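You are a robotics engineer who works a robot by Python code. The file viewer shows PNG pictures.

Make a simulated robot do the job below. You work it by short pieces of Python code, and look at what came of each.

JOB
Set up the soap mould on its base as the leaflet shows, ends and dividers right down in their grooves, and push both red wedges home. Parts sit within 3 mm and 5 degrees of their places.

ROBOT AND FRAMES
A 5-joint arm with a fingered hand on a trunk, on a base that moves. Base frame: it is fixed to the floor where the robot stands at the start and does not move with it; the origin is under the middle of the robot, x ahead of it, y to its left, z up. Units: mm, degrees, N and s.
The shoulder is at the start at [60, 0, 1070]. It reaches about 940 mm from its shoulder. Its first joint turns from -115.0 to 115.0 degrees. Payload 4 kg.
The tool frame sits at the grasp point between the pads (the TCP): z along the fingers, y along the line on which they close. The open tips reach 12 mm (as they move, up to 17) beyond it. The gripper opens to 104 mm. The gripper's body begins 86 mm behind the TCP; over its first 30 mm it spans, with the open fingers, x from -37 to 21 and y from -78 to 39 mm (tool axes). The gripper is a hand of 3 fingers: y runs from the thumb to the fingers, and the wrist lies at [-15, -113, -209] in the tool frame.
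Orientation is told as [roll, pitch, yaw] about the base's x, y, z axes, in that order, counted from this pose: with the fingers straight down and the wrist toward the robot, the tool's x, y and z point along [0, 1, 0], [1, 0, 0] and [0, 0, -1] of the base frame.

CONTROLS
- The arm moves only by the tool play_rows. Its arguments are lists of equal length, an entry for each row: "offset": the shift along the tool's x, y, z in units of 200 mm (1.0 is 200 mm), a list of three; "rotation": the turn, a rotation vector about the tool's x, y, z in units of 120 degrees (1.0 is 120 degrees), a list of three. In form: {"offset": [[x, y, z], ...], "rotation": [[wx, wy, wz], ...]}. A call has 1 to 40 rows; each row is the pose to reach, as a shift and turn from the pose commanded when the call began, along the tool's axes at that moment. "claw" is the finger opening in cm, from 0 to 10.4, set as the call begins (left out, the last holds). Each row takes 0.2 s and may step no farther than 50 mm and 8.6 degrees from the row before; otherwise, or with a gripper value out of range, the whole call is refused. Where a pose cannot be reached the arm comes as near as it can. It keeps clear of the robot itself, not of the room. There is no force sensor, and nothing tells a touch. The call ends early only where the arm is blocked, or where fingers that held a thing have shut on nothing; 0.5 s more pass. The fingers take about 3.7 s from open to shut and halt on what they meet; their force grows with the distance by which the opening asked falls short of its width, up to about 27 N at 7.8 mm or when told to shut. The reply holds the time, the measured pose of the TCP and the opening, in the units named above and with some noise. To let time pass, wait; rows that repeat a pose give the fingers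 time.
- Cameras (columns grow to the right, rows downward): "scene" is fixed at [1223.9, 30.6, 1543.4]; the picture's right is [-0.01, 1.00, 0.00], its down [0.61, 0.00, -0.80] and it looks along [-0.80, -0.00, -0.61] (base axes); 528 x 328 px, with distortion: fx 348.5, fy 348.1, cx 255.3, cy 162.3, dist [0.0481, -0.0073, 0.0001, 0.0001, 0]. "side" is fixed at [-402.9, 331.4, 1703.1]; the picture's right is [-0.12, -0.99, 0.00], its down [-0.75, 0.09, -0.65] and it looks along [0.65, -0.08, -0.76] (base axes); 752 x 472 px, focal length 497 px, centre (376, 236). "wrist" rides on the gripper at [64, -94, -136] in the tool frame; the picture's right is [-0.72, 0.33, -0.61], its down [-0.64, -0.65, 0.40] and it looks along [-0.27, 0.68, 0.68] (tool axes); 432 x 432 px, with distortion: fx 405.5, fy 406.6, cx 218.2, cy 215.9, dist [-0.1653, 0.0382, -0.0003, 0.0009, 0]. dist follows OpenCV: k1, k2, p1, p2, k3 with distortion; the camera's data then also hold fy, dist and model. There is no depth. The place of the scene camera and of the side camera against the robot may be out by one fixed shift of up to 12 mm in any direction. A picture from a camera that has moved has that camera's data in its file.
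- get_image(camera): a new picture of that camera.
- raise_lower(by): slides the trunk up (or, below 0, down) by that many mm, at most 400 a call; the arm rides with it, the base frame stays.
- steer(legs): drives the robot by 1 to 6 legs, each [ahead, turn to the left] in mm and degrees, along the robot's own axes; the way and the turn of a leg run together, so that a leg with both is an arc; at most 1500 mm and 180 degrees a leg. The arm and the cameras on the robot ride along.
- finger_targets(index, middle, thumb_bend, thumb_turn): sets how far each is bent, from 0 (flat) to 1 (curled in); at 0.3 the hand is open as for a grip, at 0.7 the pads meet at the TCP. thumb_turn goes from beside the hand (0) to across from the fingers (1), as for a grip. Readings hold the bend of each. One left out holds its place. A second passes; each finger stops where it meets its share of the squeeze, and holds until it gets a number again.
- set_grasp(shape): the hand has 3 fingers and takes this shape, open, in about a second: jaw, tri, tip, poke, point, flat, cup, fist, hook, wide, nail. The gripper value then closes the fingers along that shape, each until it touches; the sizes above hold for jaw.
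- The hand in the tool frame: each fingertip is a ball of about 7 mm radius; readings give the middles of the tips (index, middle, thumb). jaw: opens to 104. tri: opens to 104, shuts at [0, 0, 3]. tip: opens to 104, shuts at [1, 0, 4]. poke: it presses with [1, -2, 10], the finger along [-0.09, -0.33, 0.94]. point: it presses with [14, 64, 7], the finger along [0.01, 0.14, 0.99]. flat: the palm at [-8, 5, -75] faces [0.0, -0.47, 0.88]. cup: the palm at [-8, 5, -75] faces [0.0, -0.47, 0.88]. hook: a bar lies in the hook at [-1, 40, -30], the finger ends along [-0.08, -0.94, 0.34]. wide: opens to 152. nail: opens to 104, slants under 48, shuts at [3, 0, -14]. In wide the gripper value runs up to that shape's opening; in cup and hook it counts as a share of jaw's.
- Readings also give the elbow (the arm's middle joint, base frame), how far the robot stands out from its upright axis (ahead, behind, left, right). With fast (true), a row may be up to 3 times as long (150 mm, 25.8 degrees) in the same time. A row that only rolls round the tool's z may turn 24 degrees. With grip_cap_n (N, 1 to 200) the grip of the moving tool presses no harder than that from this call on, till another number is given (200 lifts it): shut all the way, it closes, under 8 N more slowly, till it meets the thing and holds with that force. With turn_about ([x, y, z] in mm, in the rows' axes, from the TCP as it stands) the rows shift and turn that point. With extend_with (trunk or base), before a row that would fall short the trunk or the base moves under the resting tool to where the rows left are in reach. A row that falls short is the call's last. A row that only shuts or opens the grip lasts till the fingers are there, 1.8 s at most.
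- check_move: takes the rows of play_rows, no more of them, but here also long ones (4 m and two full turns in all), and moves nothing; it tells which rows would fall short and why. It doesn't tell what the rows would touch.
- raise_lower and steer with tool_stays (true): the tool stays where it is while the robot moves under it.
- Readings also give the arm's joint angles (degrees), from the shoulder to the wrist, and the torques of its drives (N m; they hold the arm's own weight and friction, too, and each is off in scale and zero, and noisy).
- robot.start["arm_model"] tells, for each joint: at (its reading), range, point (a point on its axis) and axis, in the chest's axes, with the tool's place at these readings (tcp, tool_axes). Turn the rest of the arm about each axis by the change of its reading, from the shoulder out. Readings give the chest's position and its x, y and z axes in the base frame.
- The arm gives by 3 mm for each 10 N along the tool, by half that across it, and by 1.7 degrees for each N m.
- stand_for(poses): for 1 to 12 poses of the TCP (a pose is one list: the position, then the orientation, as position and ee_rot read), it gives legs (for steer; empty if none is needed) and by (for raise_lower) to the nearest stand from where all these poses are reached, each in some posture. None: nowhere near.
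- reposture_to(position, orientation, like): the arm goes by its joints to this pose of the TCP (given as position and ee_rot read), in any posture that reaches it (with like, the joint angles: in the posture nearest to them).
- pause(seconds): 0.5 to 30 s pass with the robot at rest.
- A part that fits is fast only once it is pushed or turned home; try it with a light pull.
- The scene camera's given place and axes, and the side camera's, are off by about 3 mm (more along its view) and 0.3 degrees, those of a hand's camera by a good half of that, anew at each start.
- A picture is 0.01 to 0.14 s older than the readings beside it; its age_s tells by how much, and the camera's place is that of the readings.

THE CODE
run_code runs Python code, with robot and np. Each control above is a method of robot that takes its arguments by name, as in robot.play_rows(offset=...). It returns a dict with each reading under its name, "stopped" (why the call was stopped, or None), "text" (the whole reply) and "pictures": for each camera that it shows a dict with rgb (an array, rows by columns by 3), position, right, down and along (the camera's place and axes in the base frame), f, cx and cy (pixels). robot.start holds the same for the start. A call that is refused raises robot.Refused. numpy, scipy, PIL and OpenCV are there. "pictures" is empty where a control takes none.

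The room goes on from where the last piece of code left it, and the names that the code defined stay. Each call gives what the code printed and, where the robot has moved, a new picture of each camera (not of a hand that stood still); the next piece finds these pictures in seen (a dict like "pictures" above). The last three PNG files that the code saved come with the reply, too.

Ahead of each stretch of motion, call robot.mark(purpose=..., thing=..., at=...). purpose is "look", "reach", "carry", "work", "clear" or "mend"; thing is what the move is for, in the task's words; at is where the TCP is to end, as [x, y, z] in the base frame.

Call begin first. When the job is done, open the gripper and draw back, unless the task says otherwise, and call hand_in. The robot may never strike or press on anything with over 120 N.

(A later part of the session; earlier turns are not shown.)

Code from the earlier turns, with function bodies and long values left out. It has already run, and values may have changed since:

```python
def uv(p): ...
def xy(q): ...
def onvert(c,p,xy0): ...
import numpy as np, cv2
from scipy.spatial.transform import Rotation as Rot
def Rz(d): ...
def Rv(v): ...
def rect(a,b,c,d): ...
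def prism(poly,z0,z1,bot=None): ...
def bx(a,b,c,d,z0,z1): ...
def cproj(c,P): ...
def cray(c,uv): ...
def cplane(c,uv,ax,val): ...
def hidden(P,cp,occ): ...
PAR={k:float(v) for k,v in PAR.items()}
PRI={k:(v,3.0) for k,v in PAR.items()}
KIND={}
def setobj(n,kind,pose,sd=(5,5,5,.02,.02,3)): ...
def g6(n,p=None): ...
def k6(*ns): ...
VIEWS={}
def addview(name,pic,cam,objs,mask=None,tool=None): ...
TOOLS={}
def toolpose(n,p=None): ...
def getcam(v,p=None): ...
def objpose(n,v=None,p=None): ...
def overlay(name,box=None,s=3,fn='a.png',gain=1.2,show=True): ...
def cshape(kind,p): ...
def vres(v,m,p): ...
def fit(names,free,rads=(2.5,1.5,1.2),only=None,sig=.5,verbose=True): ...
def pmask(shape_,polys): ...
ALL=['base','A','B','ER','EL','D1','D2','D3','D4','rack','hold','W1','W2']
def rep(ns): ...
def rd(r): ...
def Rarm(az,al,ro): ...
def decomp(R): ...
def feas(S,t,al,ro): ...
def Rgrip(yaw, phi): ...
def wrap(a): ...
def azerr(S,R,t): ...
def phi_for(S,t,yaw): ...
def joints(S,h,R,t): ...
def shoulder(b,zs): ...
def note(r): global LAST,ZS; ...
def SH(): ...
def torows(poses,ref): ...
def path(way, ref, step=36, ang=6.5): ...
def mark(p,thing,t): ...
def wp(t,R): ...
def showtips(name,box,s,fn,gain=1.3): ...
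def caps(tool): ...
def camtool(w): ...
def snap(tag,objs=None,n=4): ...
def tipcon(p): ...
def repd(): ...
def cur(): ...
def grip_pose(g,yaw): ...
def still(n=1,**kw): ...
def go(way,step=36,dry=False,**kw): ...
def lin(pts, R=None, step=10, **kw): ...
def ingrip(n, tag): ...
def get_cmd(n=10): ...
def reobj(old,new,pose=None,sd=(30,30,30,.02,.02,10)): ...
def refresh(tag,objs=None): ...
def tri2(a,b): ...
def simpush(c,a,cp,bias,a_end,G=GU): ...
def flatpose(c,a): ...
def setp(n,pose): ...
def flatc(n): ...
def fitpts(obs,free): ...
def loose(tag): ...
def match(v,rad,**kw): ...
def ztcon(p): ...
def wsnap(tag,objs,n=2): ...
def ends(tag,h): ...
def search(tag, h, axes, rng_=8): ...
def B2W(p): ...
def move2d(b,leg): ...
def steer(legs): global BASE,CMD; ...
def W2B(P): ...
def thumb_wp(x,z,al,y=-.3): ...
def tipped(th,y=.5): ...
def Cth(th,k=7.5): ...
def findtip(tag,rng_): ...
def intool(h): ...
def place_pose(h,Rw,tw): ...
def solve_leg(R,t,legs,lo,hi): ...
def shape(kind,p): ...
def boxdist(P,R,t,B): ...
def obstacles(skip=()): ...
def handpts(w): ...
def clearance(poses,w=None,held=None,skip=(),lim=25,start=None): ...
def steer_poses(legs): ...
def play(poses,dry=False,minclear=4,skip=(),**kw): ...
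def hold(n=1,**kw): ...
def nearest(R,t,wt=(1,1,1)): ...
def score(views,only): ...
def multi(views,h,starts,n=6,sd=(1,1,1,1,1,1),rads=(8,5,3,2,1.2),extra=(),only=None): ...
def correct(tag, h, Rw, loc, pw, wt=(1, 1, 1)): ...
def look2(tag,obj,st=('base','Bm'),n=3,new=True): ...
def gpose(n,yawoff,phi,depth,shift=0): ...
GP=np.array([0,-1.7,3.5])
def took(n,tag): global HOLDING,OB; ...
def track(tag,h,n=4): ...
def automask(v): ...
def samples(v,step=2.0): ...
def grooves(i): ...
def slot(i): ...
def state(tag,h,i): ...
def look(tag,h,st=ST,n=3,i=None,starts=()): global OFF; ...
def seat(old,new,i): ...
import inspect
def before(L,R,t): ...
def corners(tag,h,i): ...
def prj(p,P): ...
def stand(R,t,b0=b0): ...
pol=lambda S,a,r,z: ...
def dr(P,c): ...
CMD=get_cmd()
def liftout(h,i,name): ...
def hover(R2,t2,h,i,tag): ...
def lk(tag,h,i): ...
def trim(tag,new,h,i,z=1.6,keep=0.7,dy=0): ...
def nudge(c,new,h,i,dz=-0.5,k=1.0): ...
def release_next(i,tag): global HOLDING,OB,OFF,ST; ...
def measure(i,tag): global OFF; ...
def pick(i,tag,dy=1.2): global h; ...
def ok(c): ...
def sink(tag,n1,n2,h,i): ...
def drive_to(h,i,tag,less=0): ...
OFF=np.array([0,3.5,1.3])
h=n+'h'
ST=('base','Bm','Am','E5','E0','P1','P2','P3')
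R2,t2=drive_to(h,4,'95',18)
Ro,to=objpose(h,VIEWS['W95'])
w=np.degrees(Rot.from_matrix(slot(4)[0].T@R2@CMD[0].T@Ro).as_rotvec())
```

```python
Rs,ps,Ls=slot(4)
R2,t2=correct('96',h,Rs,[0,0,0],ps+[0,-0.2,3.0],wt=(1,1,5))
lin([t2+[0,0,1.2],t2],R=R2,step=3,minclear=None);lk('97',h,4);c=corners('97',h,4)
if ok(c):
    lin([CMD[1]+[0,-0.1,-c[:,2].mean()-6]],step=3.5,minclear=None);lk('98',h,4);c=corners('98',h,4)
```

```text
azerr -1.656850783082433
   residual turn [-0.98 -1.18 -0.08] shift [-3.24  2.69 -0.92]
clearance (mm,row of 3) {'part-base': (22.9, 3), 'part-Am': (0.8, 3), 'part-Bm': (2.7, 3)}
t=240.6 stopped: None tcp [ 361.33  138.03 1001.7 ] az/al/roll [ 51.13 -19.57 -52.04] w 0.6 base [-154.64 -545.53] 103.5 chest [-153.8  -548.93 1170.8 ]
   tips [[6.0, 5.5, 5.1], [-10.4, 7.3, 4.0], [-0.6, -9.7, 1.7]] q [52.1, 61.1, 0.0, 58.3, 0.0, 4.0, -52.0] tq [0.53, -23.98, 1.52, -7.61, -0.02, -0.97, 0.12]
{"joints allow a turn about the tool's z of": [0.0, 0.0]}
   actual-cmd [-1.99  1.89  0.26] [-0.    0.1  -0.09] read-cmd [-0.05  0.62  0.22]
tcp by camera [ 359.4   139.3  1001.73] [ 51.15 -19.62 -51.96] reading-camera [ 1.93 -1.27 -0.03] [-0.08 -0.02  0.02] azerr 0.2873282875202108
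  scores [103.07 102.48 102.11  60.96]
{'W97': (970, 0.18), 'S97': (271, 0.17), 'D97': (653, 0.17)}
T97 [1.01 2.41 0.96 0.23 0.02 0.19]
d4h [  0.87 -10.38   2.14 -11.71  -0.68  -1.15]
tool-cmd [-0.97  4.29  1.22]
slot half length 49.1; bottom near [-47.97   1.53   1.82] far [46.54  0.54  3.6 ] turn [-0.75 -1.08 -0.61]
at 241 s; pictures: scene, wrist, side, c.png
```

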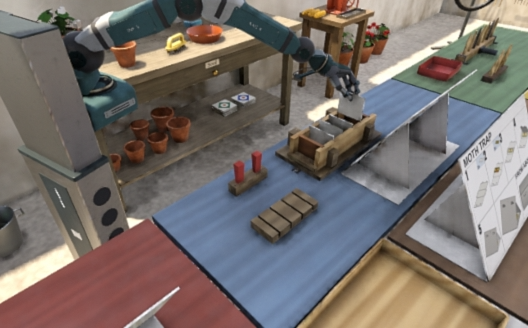

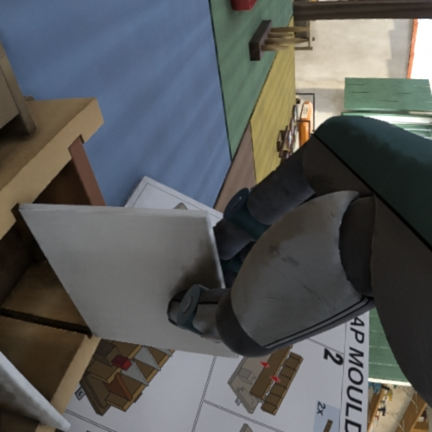

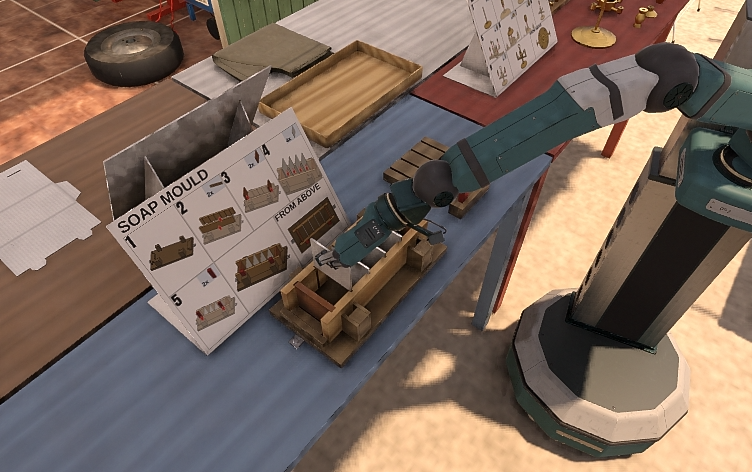

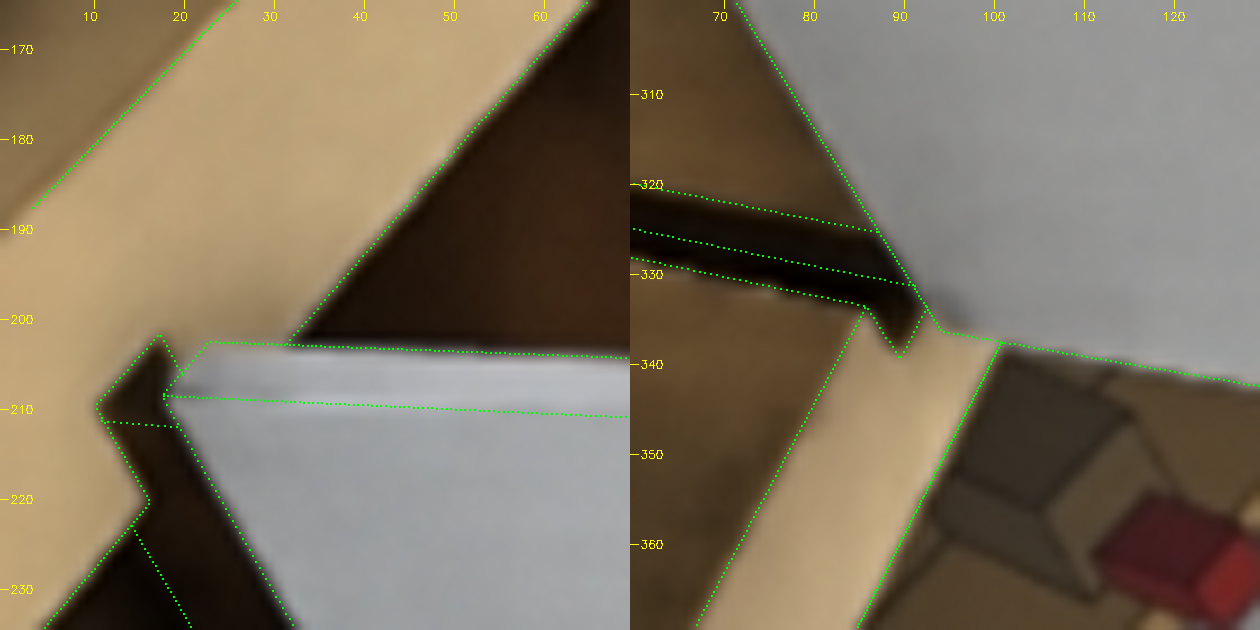

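```python
c=trim('97','98',h,4,z=2.4,keep=1.0)
if not ok(c) and abs(c[0,1]-c[1,1])<0.7: c=nudge(c,'98',h,4,-0.3,.9)
if ok(c):
    lin([CMD[1]+[0,-0.1,-c[:,2].mean()-6]],step=3.5,minclear=None);lk('99',h,4);c=corners('99',h,4)
```

```text
azerr -0.8835052695744992
   residual turn [-0.53 -0.65 -0.03] shift [-0.06 -0.4  -0.34]
clearance (mm,row of 1) {'part-base': (23.0, 1), 'part-Am': (-0.2, 1), 'part-Bm': (2.7, 1)}
t=241.2 stopped: None tcp [360.13 136.68 999.5 ] az/al/roll [ 51.19 -19.41 -53.12] w 0.6 base [-154.64 -545.53] 103.5 chest [-153.87 -549.   1170.8 ]
   tips [[6.0, 5.5, 5.1], [-10.4, 7.3, 4.0], [-0.6, -9.7, 1.7]] q [52.1, 61.1, 0.0, 58.5, 0.0, 3.9, -53.1] tq [0.86, -25.16, 1.11, -7.87, -0.03, -1.01, 0.21]
{"joints allow a turn about the tool's z of": [0.0, 0.0]}
   actual-cmd [-3.05  0.83 -1.04] [-0.12  0.06 -0.08] read-cmd [-1.2  -0.32 -1.64]
tcp by camera [ 358.28  137.84 1000.1 ] [ 51.12 -19.53 -53.08] reading-camera [ 1.85 -1.16 -0.6 ] [-0.12  0.05  0.09] azerr 0.3796009316546929
  scores [100.28 100.1   99.68  71.21]
{'W98': (1020, 0.19), 'S98': (268, 0.15), 'D98': (657, 0.17)}
T98 [2.04 3.42 1.74 0.27 0.03 0.28]
d4h [  0.75 -10.42   2.22 -11.66  -0.67  -1.11]
tool-cmd [-1.02  4.25  0.71]
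slot half length 49.1; bottom near [-47.31  -0.32   0.57] far [47.17 -0.08  3.45] turn [-1.31 -1.75  0.12]
clearance (mm,row of 3) {'part-base': (18.7, 3), 'part-Am': (-3.2, 2), 'part-Bm': (-4.2, 3)}
t=242.2 stopped: None tcp [361.9  137.32 992.5 ] az/al/roll [ 51.17 -19.55 -53.14] w 0.6 base [-154.64 -545.53] 103.5 chest [-153.73 -549.   1170.8 ]
   tips [[6.0, 5.5, 5.1], [-10.4, 7.3, 4.0], [-0.6, -9.7, 1.7]] q [52.2, 62.0, 0.0, 58.2, 0.0, 3.4, -53.2] tq [0.75, -24.82, 1.65, -8.09, -0.02, -0.84, 0.2]
{"joints allow a turn about the tool's z of": [0.0, 0.0]}
   actual-cmd [-2.22  2.17 -0.06] [-0.08  0.02 -0.04] read-cmd [ 0.57  0.41 -0.63]
tcp by camera [359.11 139.08 993.07] [ 51.15 -19.59 -53.1 ] reading-camera [ 2.79 -1.76 -0.57] [-0.05 -0.    0.05] azerr 0.36068544947903547
  scores [92.07 91.85 89.14 75.37]
{'W99': (1053, 0.2), 'S99': (266, 0.16), 'D99': (655, 0.17)}
T99 [2.   2.   1.55 0.17 0.05 0.19]
d4h [  0.81 -10.31   2.23 -11.55  -0.78  -1.07]
tool-cmd [-0.22  4.17  1.49]
slot half length 49.1; bottom near [-46.43  -0.43  -6.73] far [48.05 -0.25 -3.64] turn [-1.27 -1.88  0.09]
at 242 s; pictures: scene, wrist, side, c.png
```

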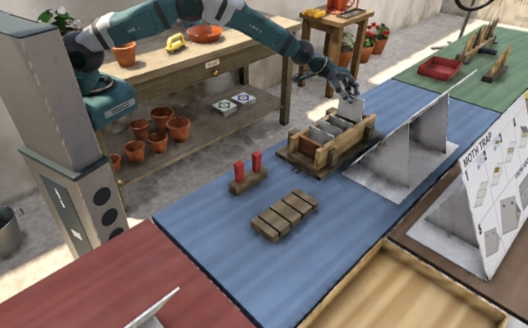

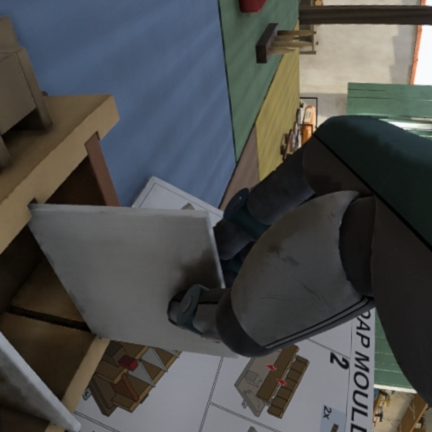

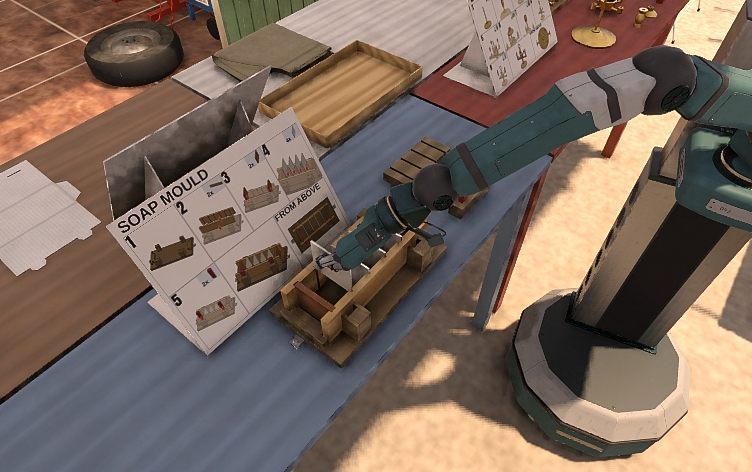

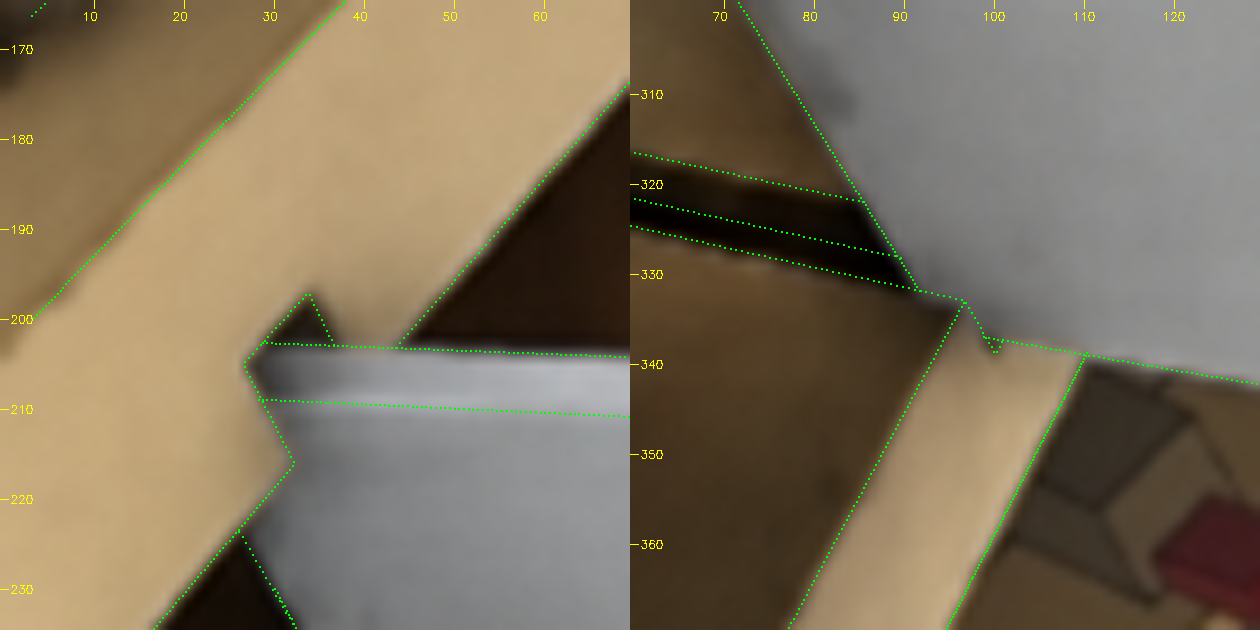

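```python
tb_=CMD[1]+OFF+[2,-1.5,-65];cl=clearance([(CMD[0],tb_)],w=18,start=(CMD[0],tb_+[0,0,20]),skip=('d4',))
if all(v[0]>0 for v in cl.values()): print(sink('99','100','101',h,4))
```

```text
clearance (mm,row of 1) {'hand-Am': (10.0, 1), 'hand-E5': (8.5, 1), 'hand-P3': (7.7, 1)}
   azerr -2.101497511058625
   residual turn [-0.28 -0.9  -0.97] shift [  0.7   -0.82 -26.77]
   azerr -2.101497511058625
   residual turn [-0.27 -0.89 -1.01] shift [  1.22  -0.98 -65.56]
clearance (mm,row of 4) {'part-base': (15.7, 4), 'part-Am': (-3.5, 1), 'part-Bm': (-4.6, 4)}
t=243.5 stopped: None tcp [361.47 137.46 966.1 ] az/al/roll [ 51.14 -19.99 -51.32] w 0.6 base [-154.64 -545.53] 103.5 chest [-153.87 -549.   1170.8 ]
   tips [[6.0, 5.5, 5.1], [-10.4, 7.3, 4.0], [-0.6, -9.7, 1.7]] q [52.3, 64.4, 0.0, 58.3, 0.0, 0.3, -51.4] tq [0.97, -24.66, 1.17, -6.95, -0.07, -0.91, 0.03]
{"joints allow a turn about the tool's z of": [0.0, 0.0]}
   actual-cmd [-1.89  1.72 -0.1 ] [ 0.21 -0.13 -0.05] read-cmd [-0.56  1.38 -0.26]
tcp by camera [360.14 137.81 966.26] [ 51.04 -20.07 -51.36] reading-camera [ 1.34 -0.34 -0.16] [-0.05  0.08  0.08] azerr 0.2619915010079694
  scores [66.96 56.52 38.18 37.6 ]
{'W100': (1168, 0.22), 'S100': (258, 0.14), 'D100': (641, 0.16)}
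T100 [0.97 2.43 0.98 0.13 0.05 0.25]
d4h [  0.83 -10.36   2.31 -11.48  -0.86  -0.57]
tool-cmd [-0.92  4.15  0.88]
slot half length 49.1; bottom near [-47.51   0.59 -33.58] far [ 47.    -0.12 -31.65] turn [ 0.04 -1.17 -0.43]
clearance (mm,row of 5) {'hand-Am': (9.6, 5), 'hand-E5': (13.1, 5), 'hand-P3': (6.6, 5), 'part-base': (-2.1, 5), 'part-Am': (-3.3, 4), 'part-Bm': (-4.4, 4), 'part-table': (15.3, 5)}
t=244.9 stopped: None tcp [363.95 136.83 928.3 ] az/al/roll [ 50.94 -19.96 -51.66] w 0.6 base [-154.64 -545.53] 103.5 chest [-153.87 -549.   1170.9 ]
   tips [[6.0, 5.5, 5.1], [-10.4, 7.3, 4.0], [-0.6, -9.7, 1.7]] q [52.3, 68.7, 0.0, 56.4, 0.0, -2.1, -51.6] tq [0.91, -25.08, 1.09, -6.81, -0.02, -0.94, 0.14]
{"joints allow a turn about the tool's z of": [0.0, 0.0]}
   actual-cmd [-1.63  1.13  0.48] [ 0.07 -0.23 -0.16] read-cmd [1.4  0.9  0.13]
tcp by camera [360.92 137.05 928.65] [ 50.82 -20.03 -51.55] reading-camera [ 3.03 -0.23 -0.35] [-0.11 -0.03  0.17] azerr 0.45548467847788743
  scores [44.94 44.09 43.9  43.25]
{'W101': (1147, 0.25), 'S101': (258, 0.16), 'D101': (599, 0.16)}
T101 [ 1.81  3.67  1.42  0.17 -0.03  0.51]
d4h [  2.41  -9.68   1.23 -12.32  -0.26  -1.46]
tool-cmd [0.18 4.8  1.91]
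slot half length 49.1; bottom near [-44.08   2.41 -71.22] far [ 50.42   0.58 -70.11] turn [-0.89 -0.66 -1.11]
True
at 245 s; pictures: scene, wrist, side, a.png
```

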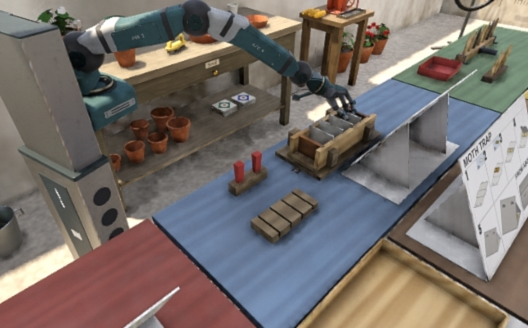

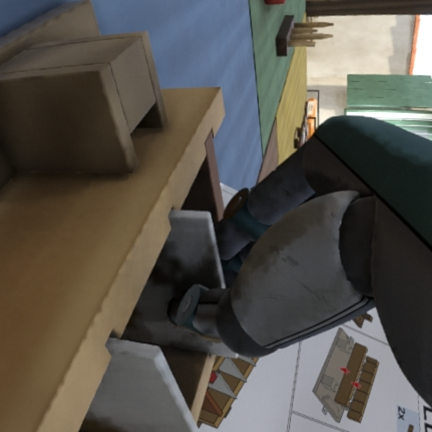

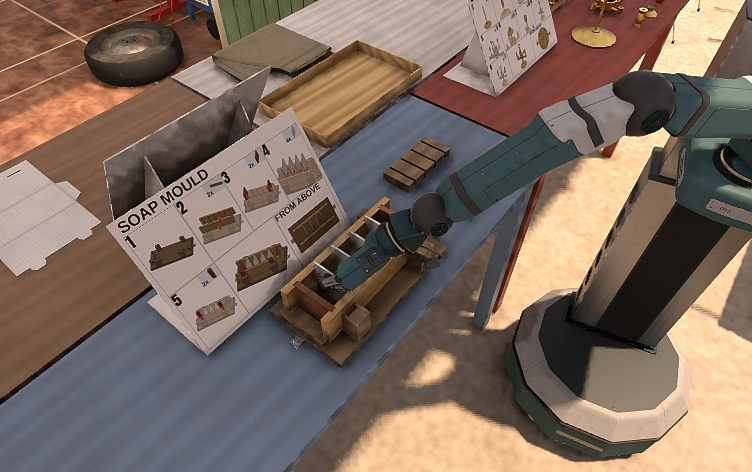

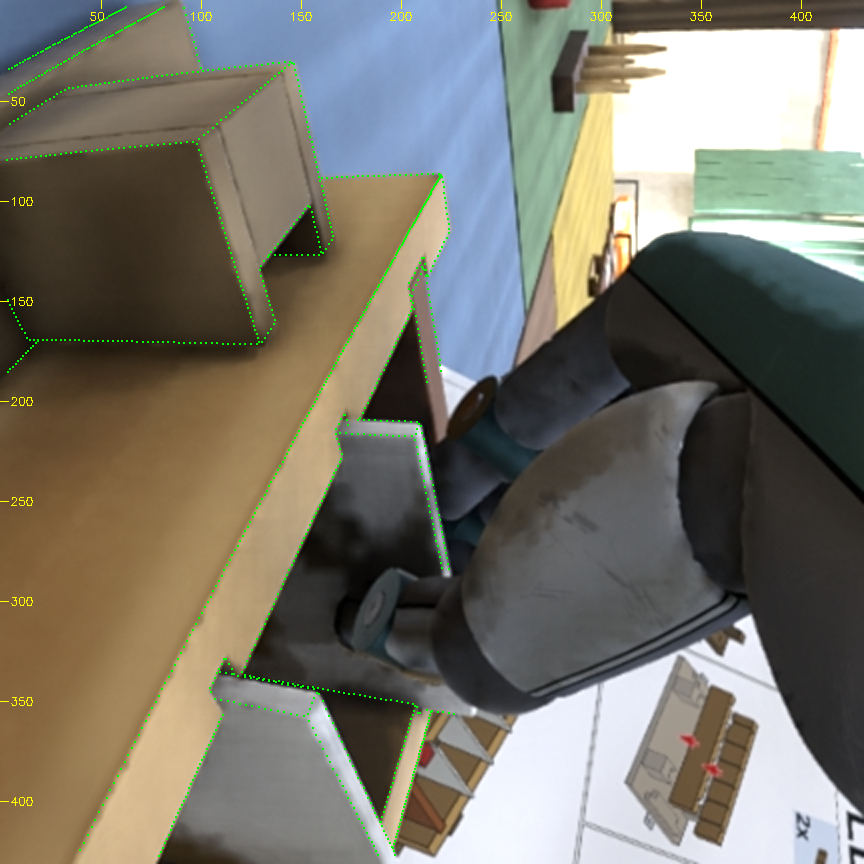

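```python
seat('d4','P4',4);HOLDING=None;OB=ALL;OFF=np.array([-0.3,3.5,1.3])
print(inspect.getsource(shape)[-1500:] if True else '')
def wpose(n,phi=-55,depth=17):
    Ro,to=objpose(n);g=to+Ro@[1.0,0,-depth];R=Rgrip(PAR[n+'.c']+90,phi);return R,g-R@(GP+[-2,0,0]),g
R,t,g=wpose('W1');t=t-OFF
L=solve_leg(R,t,lambda d:[[d,0]],-800,0);R1,t1=before(L,R,t+[-25,-5,55]);print(t1)
t0=CMD[1]
poses=[(CMD[0],t0+[0,0,z]) for z in (10,28)]
poses+=path([wp(t0+[-15,-12,52],CMD[0]),wp(t0*.5+t1*.5+[-20,0,38],R1),wp(t1,R1)],poses[-1],36)
cl=clearance(poses,w=34);clearance([(R,t+OFF)],w=36,start=(R,t+OFF+[0,0,40]),lim=40)
```

```text
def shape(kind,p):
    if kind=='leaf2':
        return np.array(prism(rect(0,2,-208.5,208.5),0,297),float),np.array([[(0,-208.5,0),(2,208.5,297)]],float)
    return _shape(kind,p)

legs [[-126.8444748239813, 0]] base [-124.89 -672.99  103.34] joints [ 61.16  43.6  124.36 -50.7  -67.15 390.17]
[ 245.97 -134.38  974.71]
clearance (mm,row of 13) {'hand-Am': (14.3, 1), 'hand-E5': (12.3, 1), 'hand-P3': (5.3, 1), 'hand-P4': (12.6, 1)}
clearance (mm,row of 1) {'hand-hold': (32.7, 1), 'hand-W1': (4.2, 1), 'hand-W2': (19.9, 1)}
at 245 s; pictures: none, as the robot has not moved
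```

```python
print(robot.start['arm_model']['joints'] if 'joints' in robot.start['arm_model'] else robot.start['arm_model'])
mark('clear','fourth divider',poses[3][1])
hold(claw=1.8)
play(poses[:4],minclear=None)
look('102',None,st=ST);fit([k+'102' for k in 'WSD'],k6('P4'),rads=(2,1.5,1.2),only=['P4']);rep(['P4'])
mark('reach','first red wedge',t)
play(poses[4:],claw=3.6)
cl=clearance(steer_poses(L),lim=40);assert all(v[0]>10 for v in cl.values())
steer(L)
snap('103');loose('103');setp('T103',[*(CMD[1]+OFF-TOOLS['T103'][1]),0,0,0]);overlay('W103',None,2,'/tmp/a.png',1.2)
```

```text
{'at': [33.54, 25.28, 0.0, 92.56, 0.0, 25.17, 0.68], 'range': [[-112.0, 112.0], [-18.0, 155.0], [0.0, 0.0], [2.0, 147.0], [0.0, 0.0], [-115.0, 115.0], [-172.0, 172.0]], 'point': [[60.0, 0.0, -99.9], [60.0, 0.0, 0.1], [96.2, -24.0, 92.1], [208.9, -98.7, 291.0], [307.1, -163.8, 271.1], [484.8, -281.6, 158.5], [520.0, -304.9, 102.6]], 'axis': [[0.0, 0.0, -1.0], [0.5525, 0.8335, 0.0], [0.0, 0.0, 0.0], [0.5525, 0.8335, 0.0], [0.0, 0.0, 0.0], [0.5525, 0.8335, 0.0], [0.5016, -0.3325, -0.7987]], 'slides': [False, False, False, False, False, False, False], 'tcp': [588.1, -331.5, -50.6], 'tool_axes': [[0.5604, 0.8282, 0.0072], [0.8282, -0.5604, -0.0001], [0.004, 0.006, -1.0]]}
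t=246.0 stopped: None tcp [363.95 136.68 928.1 ] az/al/roll [ 50.94 -19.96 -51.66] w 20.2 base [-154.64 -545.53] 103.5 chest [-153.8  -549.07 1170.8 ]
   tips [[5.6, 17.4, 1.9], [-11.0, 16.1, 4.2], [0.2, -17.0, 3.1]] q [52.3, 68.7, 0.0, 56.4, 0.0, -2.1, -51.6] tq [0.71, -24.54, 1.37, -7.07, 0.09, -0.99, 0.16]
{"joints allow a turn about the tool's z of": [0.0, 0.0]}
   actual-cmd [-1.65  0.96  0.27] [ 0.04 -0.2  -0.16] read-cmd [ 1.4   0.76 -0.07]
clearance (mm,row of 4) {'hand-Am': (14.0, 1), 'hand-E5': (14.0, 1), 'hand-P3': (9.2, 1), 'hand-P4': (5.8, 1)}
t=247.3 stopped: None tcp [343.44 121.83 980.8 ] az/al/roll [ 51.46 -19.83 -51.47] w 20.1 base [-154.64 -545.53] 103.5 chest [-153.65 -548.79 1170.8 ]
   tips [[5.7, 15.7, 4.0], [-11.0, 16.1, 4.2], [0.2, -17.0, 3.1]] q [51.9, 58.6, 0.0, 67.2, 0.0, -2.6, -51.4] tq [0.42, -23.32, 1.09, -7.21, -0.13, -0.88, 0.16]
{"joints allow a turn about the tool's z of": [0.0, 0.0]}
   actual-cmd [-3.1   1.51 -0.03] [ 0.12  0.03 -0.12] read-cmd [-1.89  0.35 -0.05]
tcp by camera [342.24 122.99 980.82] [ 51.29 -19.93 -51.33] reading-camera [ 1.21 -1.16 -0.02] [-0.15 -0.03  0.25] azerr 0.3785500713455576
{'W102': (1029, 0.21), 'S102': (260, 0.14), 'D102': (646, 0.16)}
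T102 [ 0.82  2.32  1.97  0.23 -0.09  0.3 ]
tool-cmd [-2.28  3.82  1.94]
{'W102': (115, 0.19), 'S102': (1, 0.28), 'D102': (17, 0.11)}
P4 [364.23 137.62 858.16  -0.09   0.26   0.02]
clearance (mm,row of 9) {}
t=249.6 stopped: None tcp [ 244.09 -134.63  975.6 ] az/al/roll [ 43.69 -25.87 -66.98] w 37.3 base [-154.64 -545.53] 103.5 chest [-153.87 -549.   1170.8 ]
   tips [[6.2, 25.0, 4.4], [-10.9, 25.4, 4.1], [-0.2, -26.1, 3.3]] q [59.7, 32.3, 0.0, 131.6, 0.0, -46.9, -66.9] tq [1.52, -16.19, 1.64, -2.93, -0.04, -0.96, 0.08]
{"joints allow a turn about the tool's z of": [0.0, 0.0]}
   actual-cmd [-3.45  1.04  0.69] [ 0.42  0.01 -0.19] read-cmd [-1.88 -0.26  0.89]
base centre to nearest table leg 354 end tcp [ 275.23 -257.8   974.71]
clearance (mm,row of 4) {'hand-W1': (29.2, 4), 'hand-W2': (38.6, 4)}
t=251.1 stopped: None tcp [ 274.5  -261.49  975.1 ] az/al/roll [ 43.55 -25.8  -67.07] w 37.3 base [-125.37 -670.13] 103.2 chest [-123.74 -674.58 1170.7 ]
   tips [[6.2, 25.0, 4.4], [-10.9, 25.4, 4.1], [-0.2, -26.1, 3.3]] q [59.8, 32.3, 0.0, 131.6, 0.0, -46.7, -67.1] tq [0.19, -15.72, 0.82, -3.07, -0.03, -0.98, 0.19]
planned [-124.89 -672.99  103.34] by cmd [-125.56 -675.42   -0.15] 103.28874527182138 [ 0.04 -0.03] by chest [-123.74 -674.58 1170.7 ] 103.33656649004561
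azerr 0.17627327384116143
tcp by camera [ 272.24 -259.25  975.13] [ 43.49 -25.94 -66.93] reading-camera [ 2.26 -2.24 -0.03] [-0.19  0.02  0.12] azerr 0.5644974039853992
at 251 s; pictures: scene, wrist, side, a.png
```

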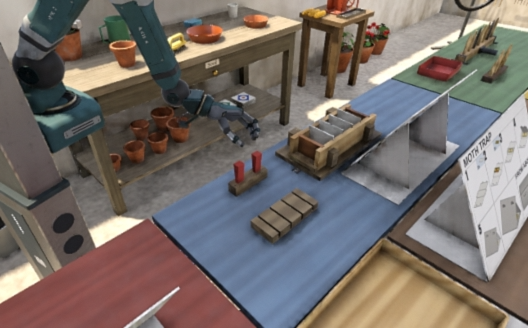

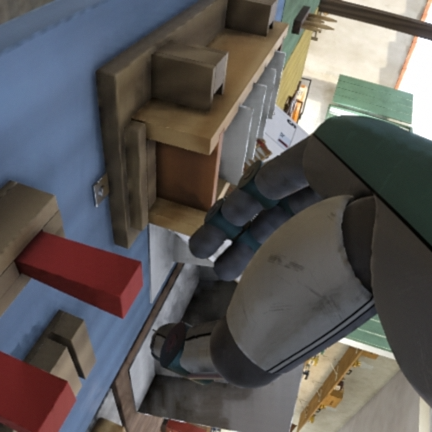

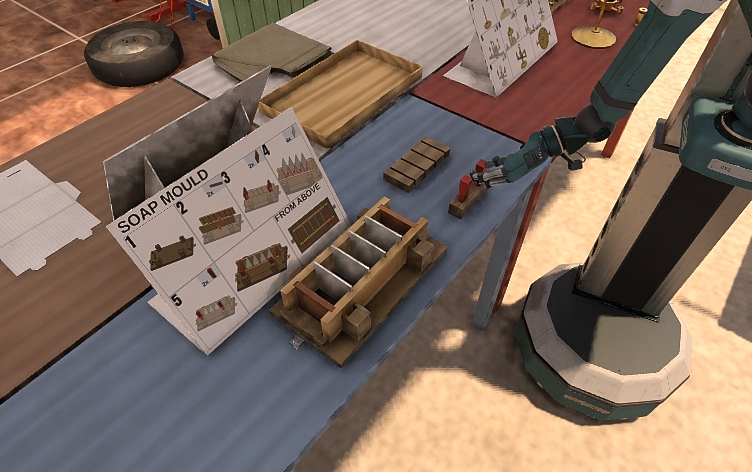

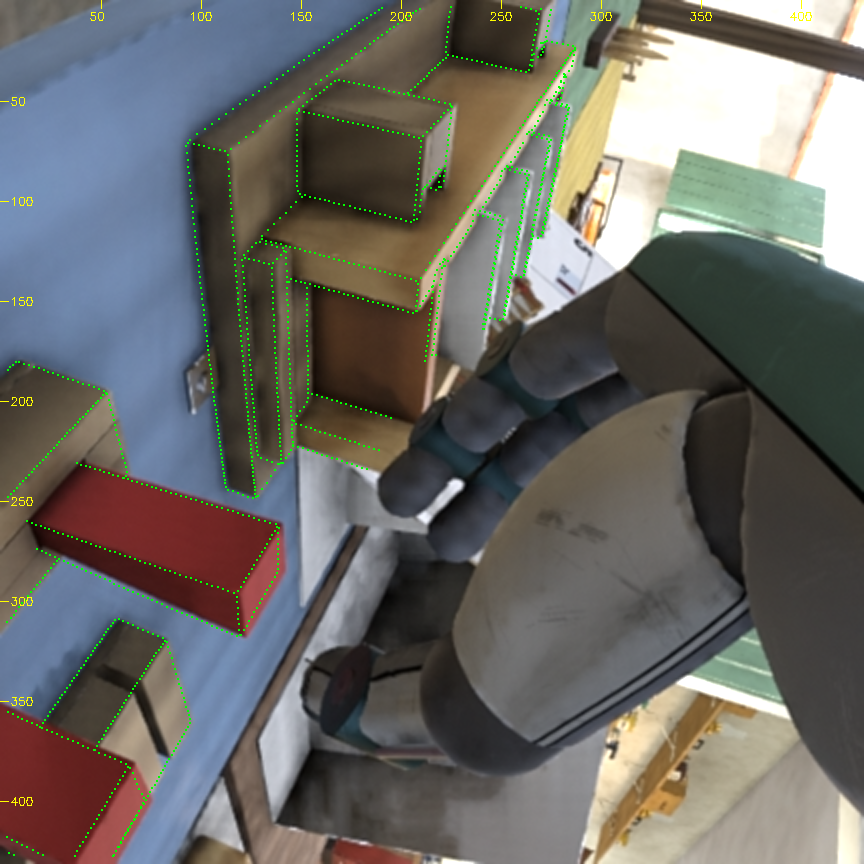

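```python
print(np.unique(cshape(KIND['W1'],PAR).reshape(-1,3).round(1),axis=0));print({k:PRI[k] for k in ('Wt','Ww','Wh','Wa','Wb','W1.x','W1.z','W1.a','W1.b','W1.c')})
ST=('base','Bm','Am','E5','E0','P1','P2','P3','P4')
look('103',None,st=ST+('hold',))
PRI.update({'Wt':(21,1.5),'Ww':(23.5,1),'Wa':(10,5),'Wb':(0,5)})
fit(['W103','D102','S102','D94','S94','S103'],k6('W1','W2')+['Wt','Ww','Wa','Wb'],rads=(4,3,2,1.2),only=['W1','W2']);rep(['W1','W2']);print({k:round(PAR[k],2) for k in ('Wt','Ww','Wh','Wa','Wb')})
overlay('W103',(0,210,160,432),5,'/tmp/a.png',1.5);overlay('W103',(0,210,160,432),5,'/tmp/b.png',1.5,show=False)
```

```text
[[-10.4 -11.6   0. ]
 [-10.4  11.6   0. ]
 [ -0.1 -11.6 -85.2]
 [ -0.1  11.6 -85.2]
 [  9.5 -11.6 -85.2]
 [  9.5  11.6 -85.2]
 [ 10.4 -11.6   0. ]
 [ 10.4  11.6   0. ]]
{'Wt': (np.float64(20.807386658250547), 0.3), 'Ww': (np.float64(23.127808857006347), 0.3), 'Wh': (np.float64(85.18751798895313), 0.3), 'Wa': (np.float64(10.30722885761965), 0.3), 'Wb': (np.float64(0.9126501192179444), 0.3), 'W1.x': (np.float64(305.85428884136127), 50), 'W1.z': (np.float64(942.3375483274059), 50), 'W1.a': (0.0, 1), 'W1.b': (0.0, 3), 'W1.c': (0.0, 2)}
tcp by camera [ 272.24 -259.25  975.13] [ 43.49 -25.94 -66.93] reading-camera [ 2.26 -2.24 -0.03] [-0.19  0.02  0.12] azerr 0.5644974039853992
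{'W103': (977, 0.38), 'S103': (312, 0.17), 'D103': (848, 0.16)}
T103 [ 1.05  2.48  0.25 -0.1  -0.    0.08]
tool-cmd [-1.27  3.47  0.81]
{'W103': (287, 0.09), 'S102': (36, 0.17), 'D94': (52, 0.19), 'S94': (19, 0.14), 'S103': (38, 0.17)}
W1 [ 304.09 -250.88  937.91   -0.14    0.07   -0.36]
W2 [ 303.64 -321.29  937.99    0.13    0.23   -0.27]
{'Wt': np.float64(20.59), 'Ww': np.float64(23.58), 'Wh': np.float64(85.19), 'Wa': np.float64(6.11), 'Wb': np.float64(6.74)}
at 251 s; pictures: a.png, b.png
```

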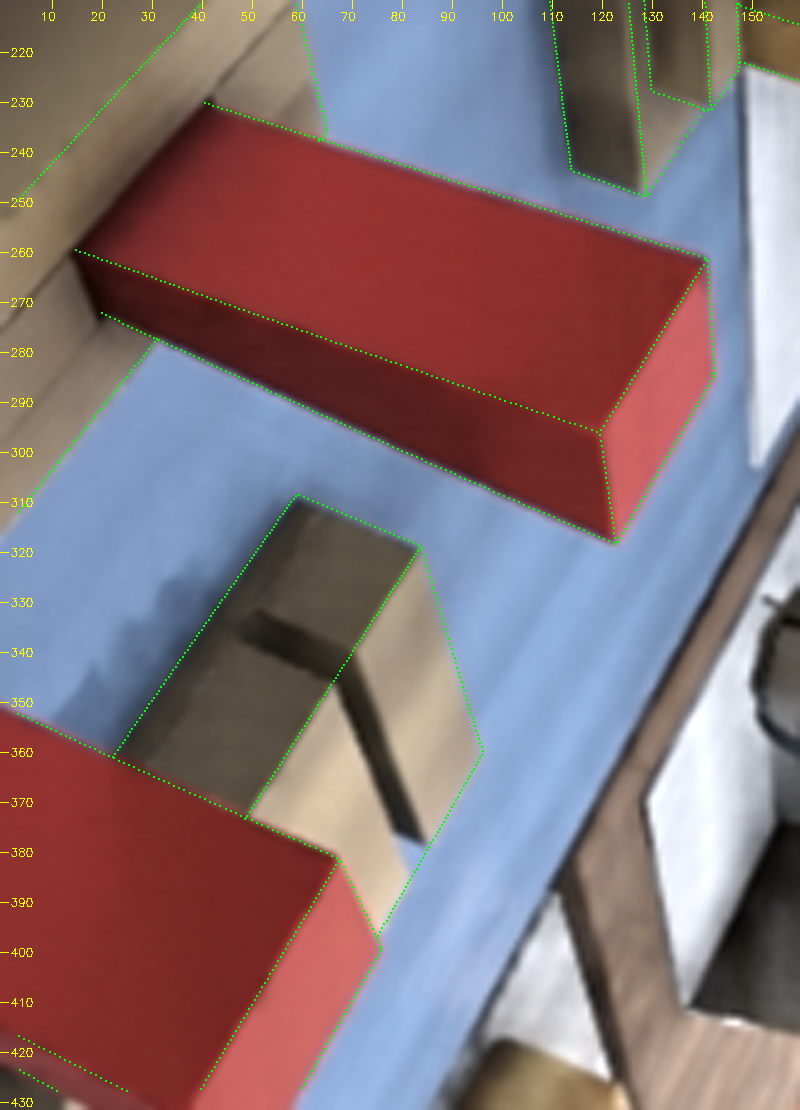

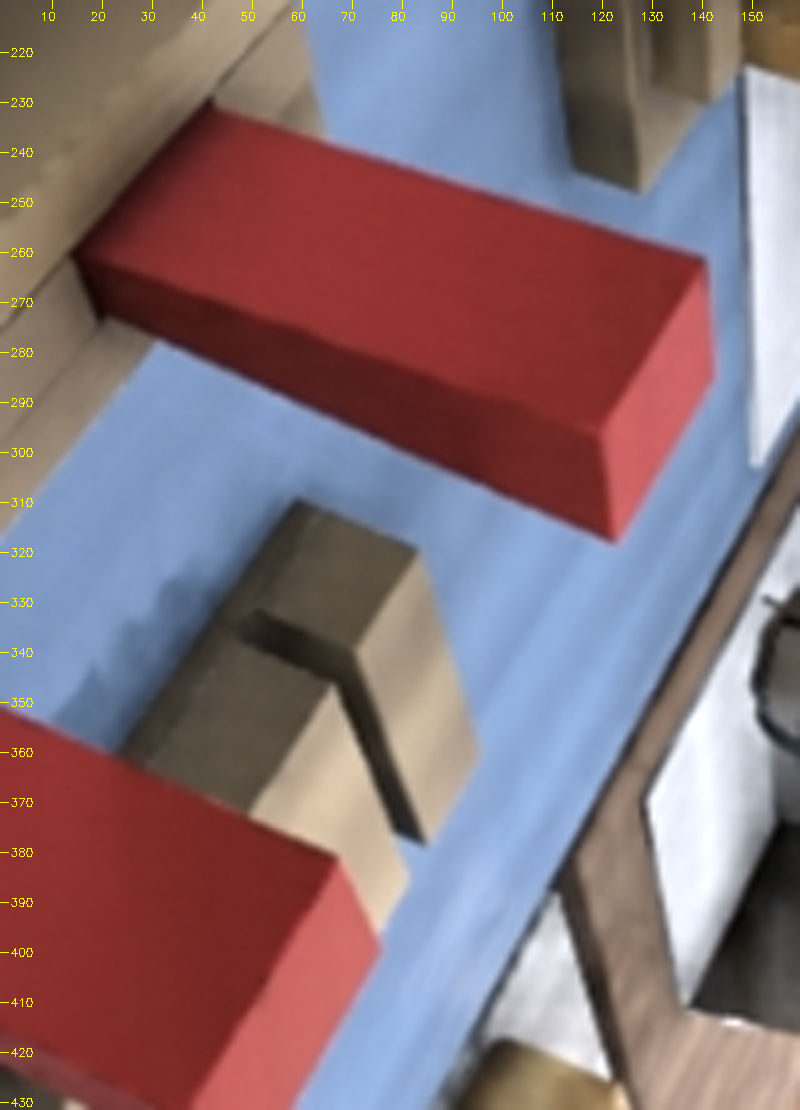

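```python
PAR['Wa']=PAR['Wb']=6.42
def wgrip(n,depth=16.5):
    Ro,to=objpose(n);g=to+Ro@[0,0,-depth]-OFF;t=g
    for k in range(3):
        f=phi_for(SH(),t,PAR[n+'.c']+90);R=Rgrip(PAR[n+'.c']+90,f);t=g-R@np.array([-2,-1.2,3.5])
    print('phi',f,t);return R,t
R,t=wgrip('W1');mark('reach','first red wedge',t)
poses=path([wp(t+[-6,0,38],R),wp(t+[0,0,20],R)],CMD,16)+[(R,t+[0,0,9]),(R,t)]
cl=clearance([(a,b+OFF) for a,b in poses],w=36);assert all(v[0]>2.5 for v in cl.values())
play(poses,minclear=None)
hold(claw=0.0,grip_cap_n=8);took('W1','104');h='W1h'
overlay('W104',None,2,'/tmp/a.png')
```

```text
phi -54.92833930617545 [ 301.34 -253.17  920.97]
clearance (mm,row of 7) {'hand-W1': (4.5, 7), 'hand-W2': (19.1, 7)}
clearance (mm,row of 7) {'hand-W1': (4.6, 6), 'hand-W2': (14.9, 7)}
t=252.9 stopped: None tcp [ 299.67 -253.57  921.  ] az/al/roll [ 42.24 -25.74 -67.31] w 37.3 base [-125.44 -669.91] 103.2 chest [-124.66 -673.52 1169.7 ]
   tips [[6.2, 25.0, 4.4], [-10.9, 25.4, 4.1], [-0.2, -26.1, 3.3]] q [61.2, 43.3, 0.0, 124.5, 0.0, -50.5, -67.3] tq [0.33, -17.41, 1.43, -2.55, -0.07, -0.93, 0.19]
{"joints allow a turn about the tool's z of": [0.0, 0.0]}
   actual-cmd [-2.17  1.09 -0.27] [ 0.1  -0.16 -0.19] read-cmd [-1.67 -0.4   0.03]
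t=254.6 stopped: None tcp [ 299.53 -253.71  921.1 ] az/al/roll [ 42.24 -25.74 -67.31] w 20.3 base [-125.44 -669.91] 103.2 chest [-124.59 -673.59 1169.7 ]
   tips [[6.1, 14.5, 2.8], [-10.8, 15.3, 4.1], [-0.4, -18.8, 3.1]] q [61.1, 43.2, 0.0, 124.5, 0.0, -50.4, -67.3] tq [0.95, -17.32, 1.07, -3.04, 0.02, -0.93, 0.12]
{"joints allow a turn about the tool's z of": [0.0, 0.0]}
   actual-cmd [-2.28  1.05 -0.08] [ 0.07 -0.14 -0.17] read-cmd [-1.81 -0.54  0.13]
   [34.32] [ 1.16 -2.02 -0.31  2.24 -0.04 -2.  ]
   [34.21] [ 1.16 -2.02 -0.31  2.24 -0.04 -2.01]
   [34.07] [ 1.17 -2.   -0.28  2.23 -0.05 -1.93]
at 255 s; pictures: scene, wrist, side, a.png
```

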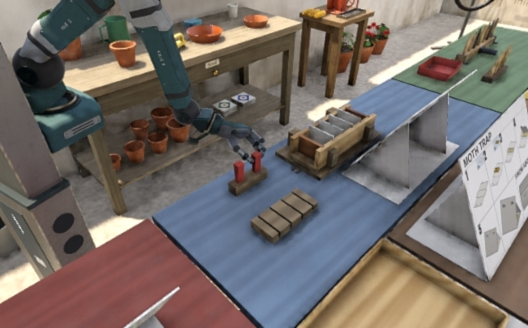

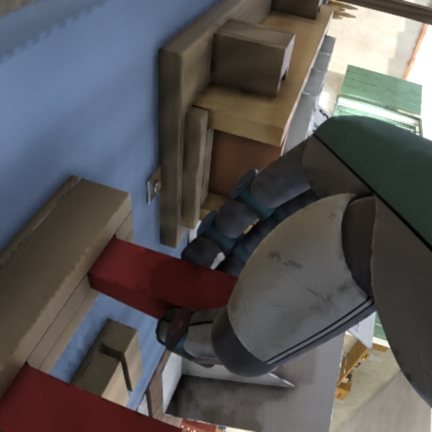

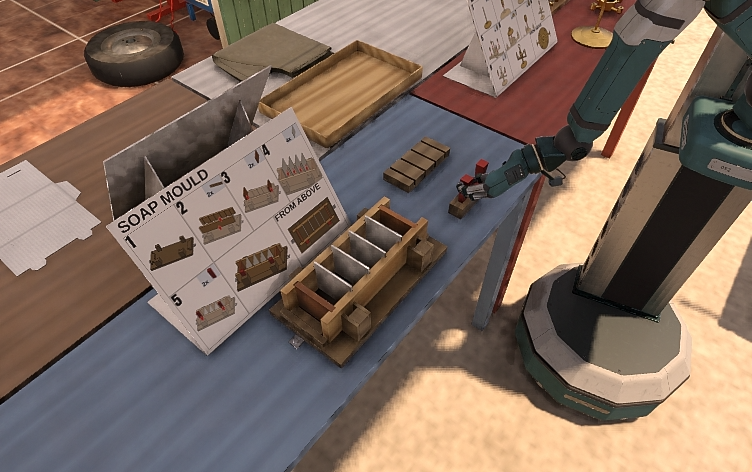

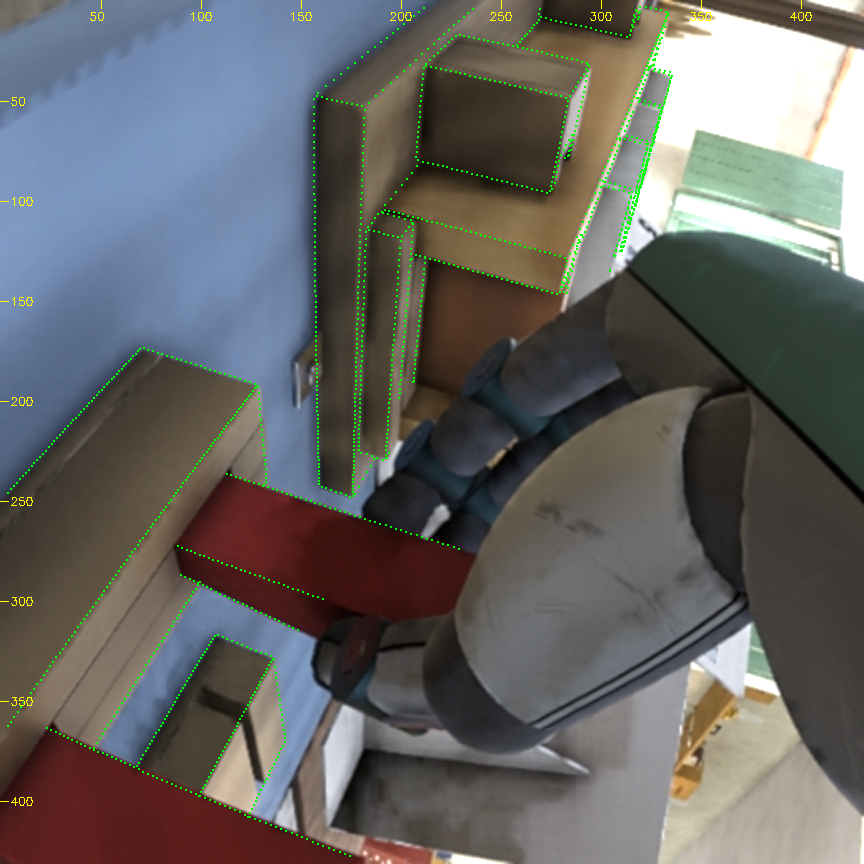

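```python
pk=lambda s,x=0,z=0:B2W([PAR['c2']+x,s*PAR['pv'],PAR['ch']+z])
print(pk(-1),pk(1))
mark('carry','first red wedge',pk(-1,3,25))
t0=CMD[1];play([(CMD[0],t0+[0,0,z]) for z in (5,14,28,48,70,84,90)],minclear=None)
look('105',None,st=ST+('hold','W2'));overlay('W105',None,2,'/tmp/a.png');overlay('D105',(420,120,530,230),8,'/tmp/b.png',1.1)
```

```text
[292.13 -44.06 912.7 ] [292.99 164.48 912.7 ]
clearance (mm,row of 7) {'hand-W2': (20.7, 1), 'part-hold': (-16.5, 1), 'part-table': (15.8, 1)}
t=256.5 stopped: None tcp [ 302.29 -253.07 1012.  ] az/al/roll [ 42.24 -25.74 -67.31] w 20.3 base [-125.44 -669.91] 103.2 chest [-124.66 -673.52 1169.7 ]
   tips [[6.1, 14.5, 2.8], [-10.9, 14.0, 4.3], [0.1, -20.2, 2.9]] q [61.2, 28.2, 0.0, 127.5, 0.0, -38.4, -67.3] tq [0.61, -15.99, 1.01, -4.09, 0.0, -1.0, 0.12]
{"joints allow a turn about the tool's z of": [0.0, 0.0]}
   actual-cmd [-0.94  2.03  0.62] [-0.02 -0.16 -0.07] read-cmd [0.95 0.1  1.03]
tcp by camera [ 300.4  -251.14 1011.6 ] [ 42.14 -25.79 -67.23] reading-camera [ 1.89 -1.94  0.4 ] [-0.08 -0.01  0.14] azerr 0.5447618236084395
{'W105': (884, 0.31), 'S105': (333, 0.15), 'D105': (880, 0.17)}
T105 [ 1.67  0.85  0.39  0.23 -0.04  0.3 ]
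tool-cmd [0.74 2.88 1.01]
at 256 s; pictures: scene, wrist, side, a.png, b.png
```

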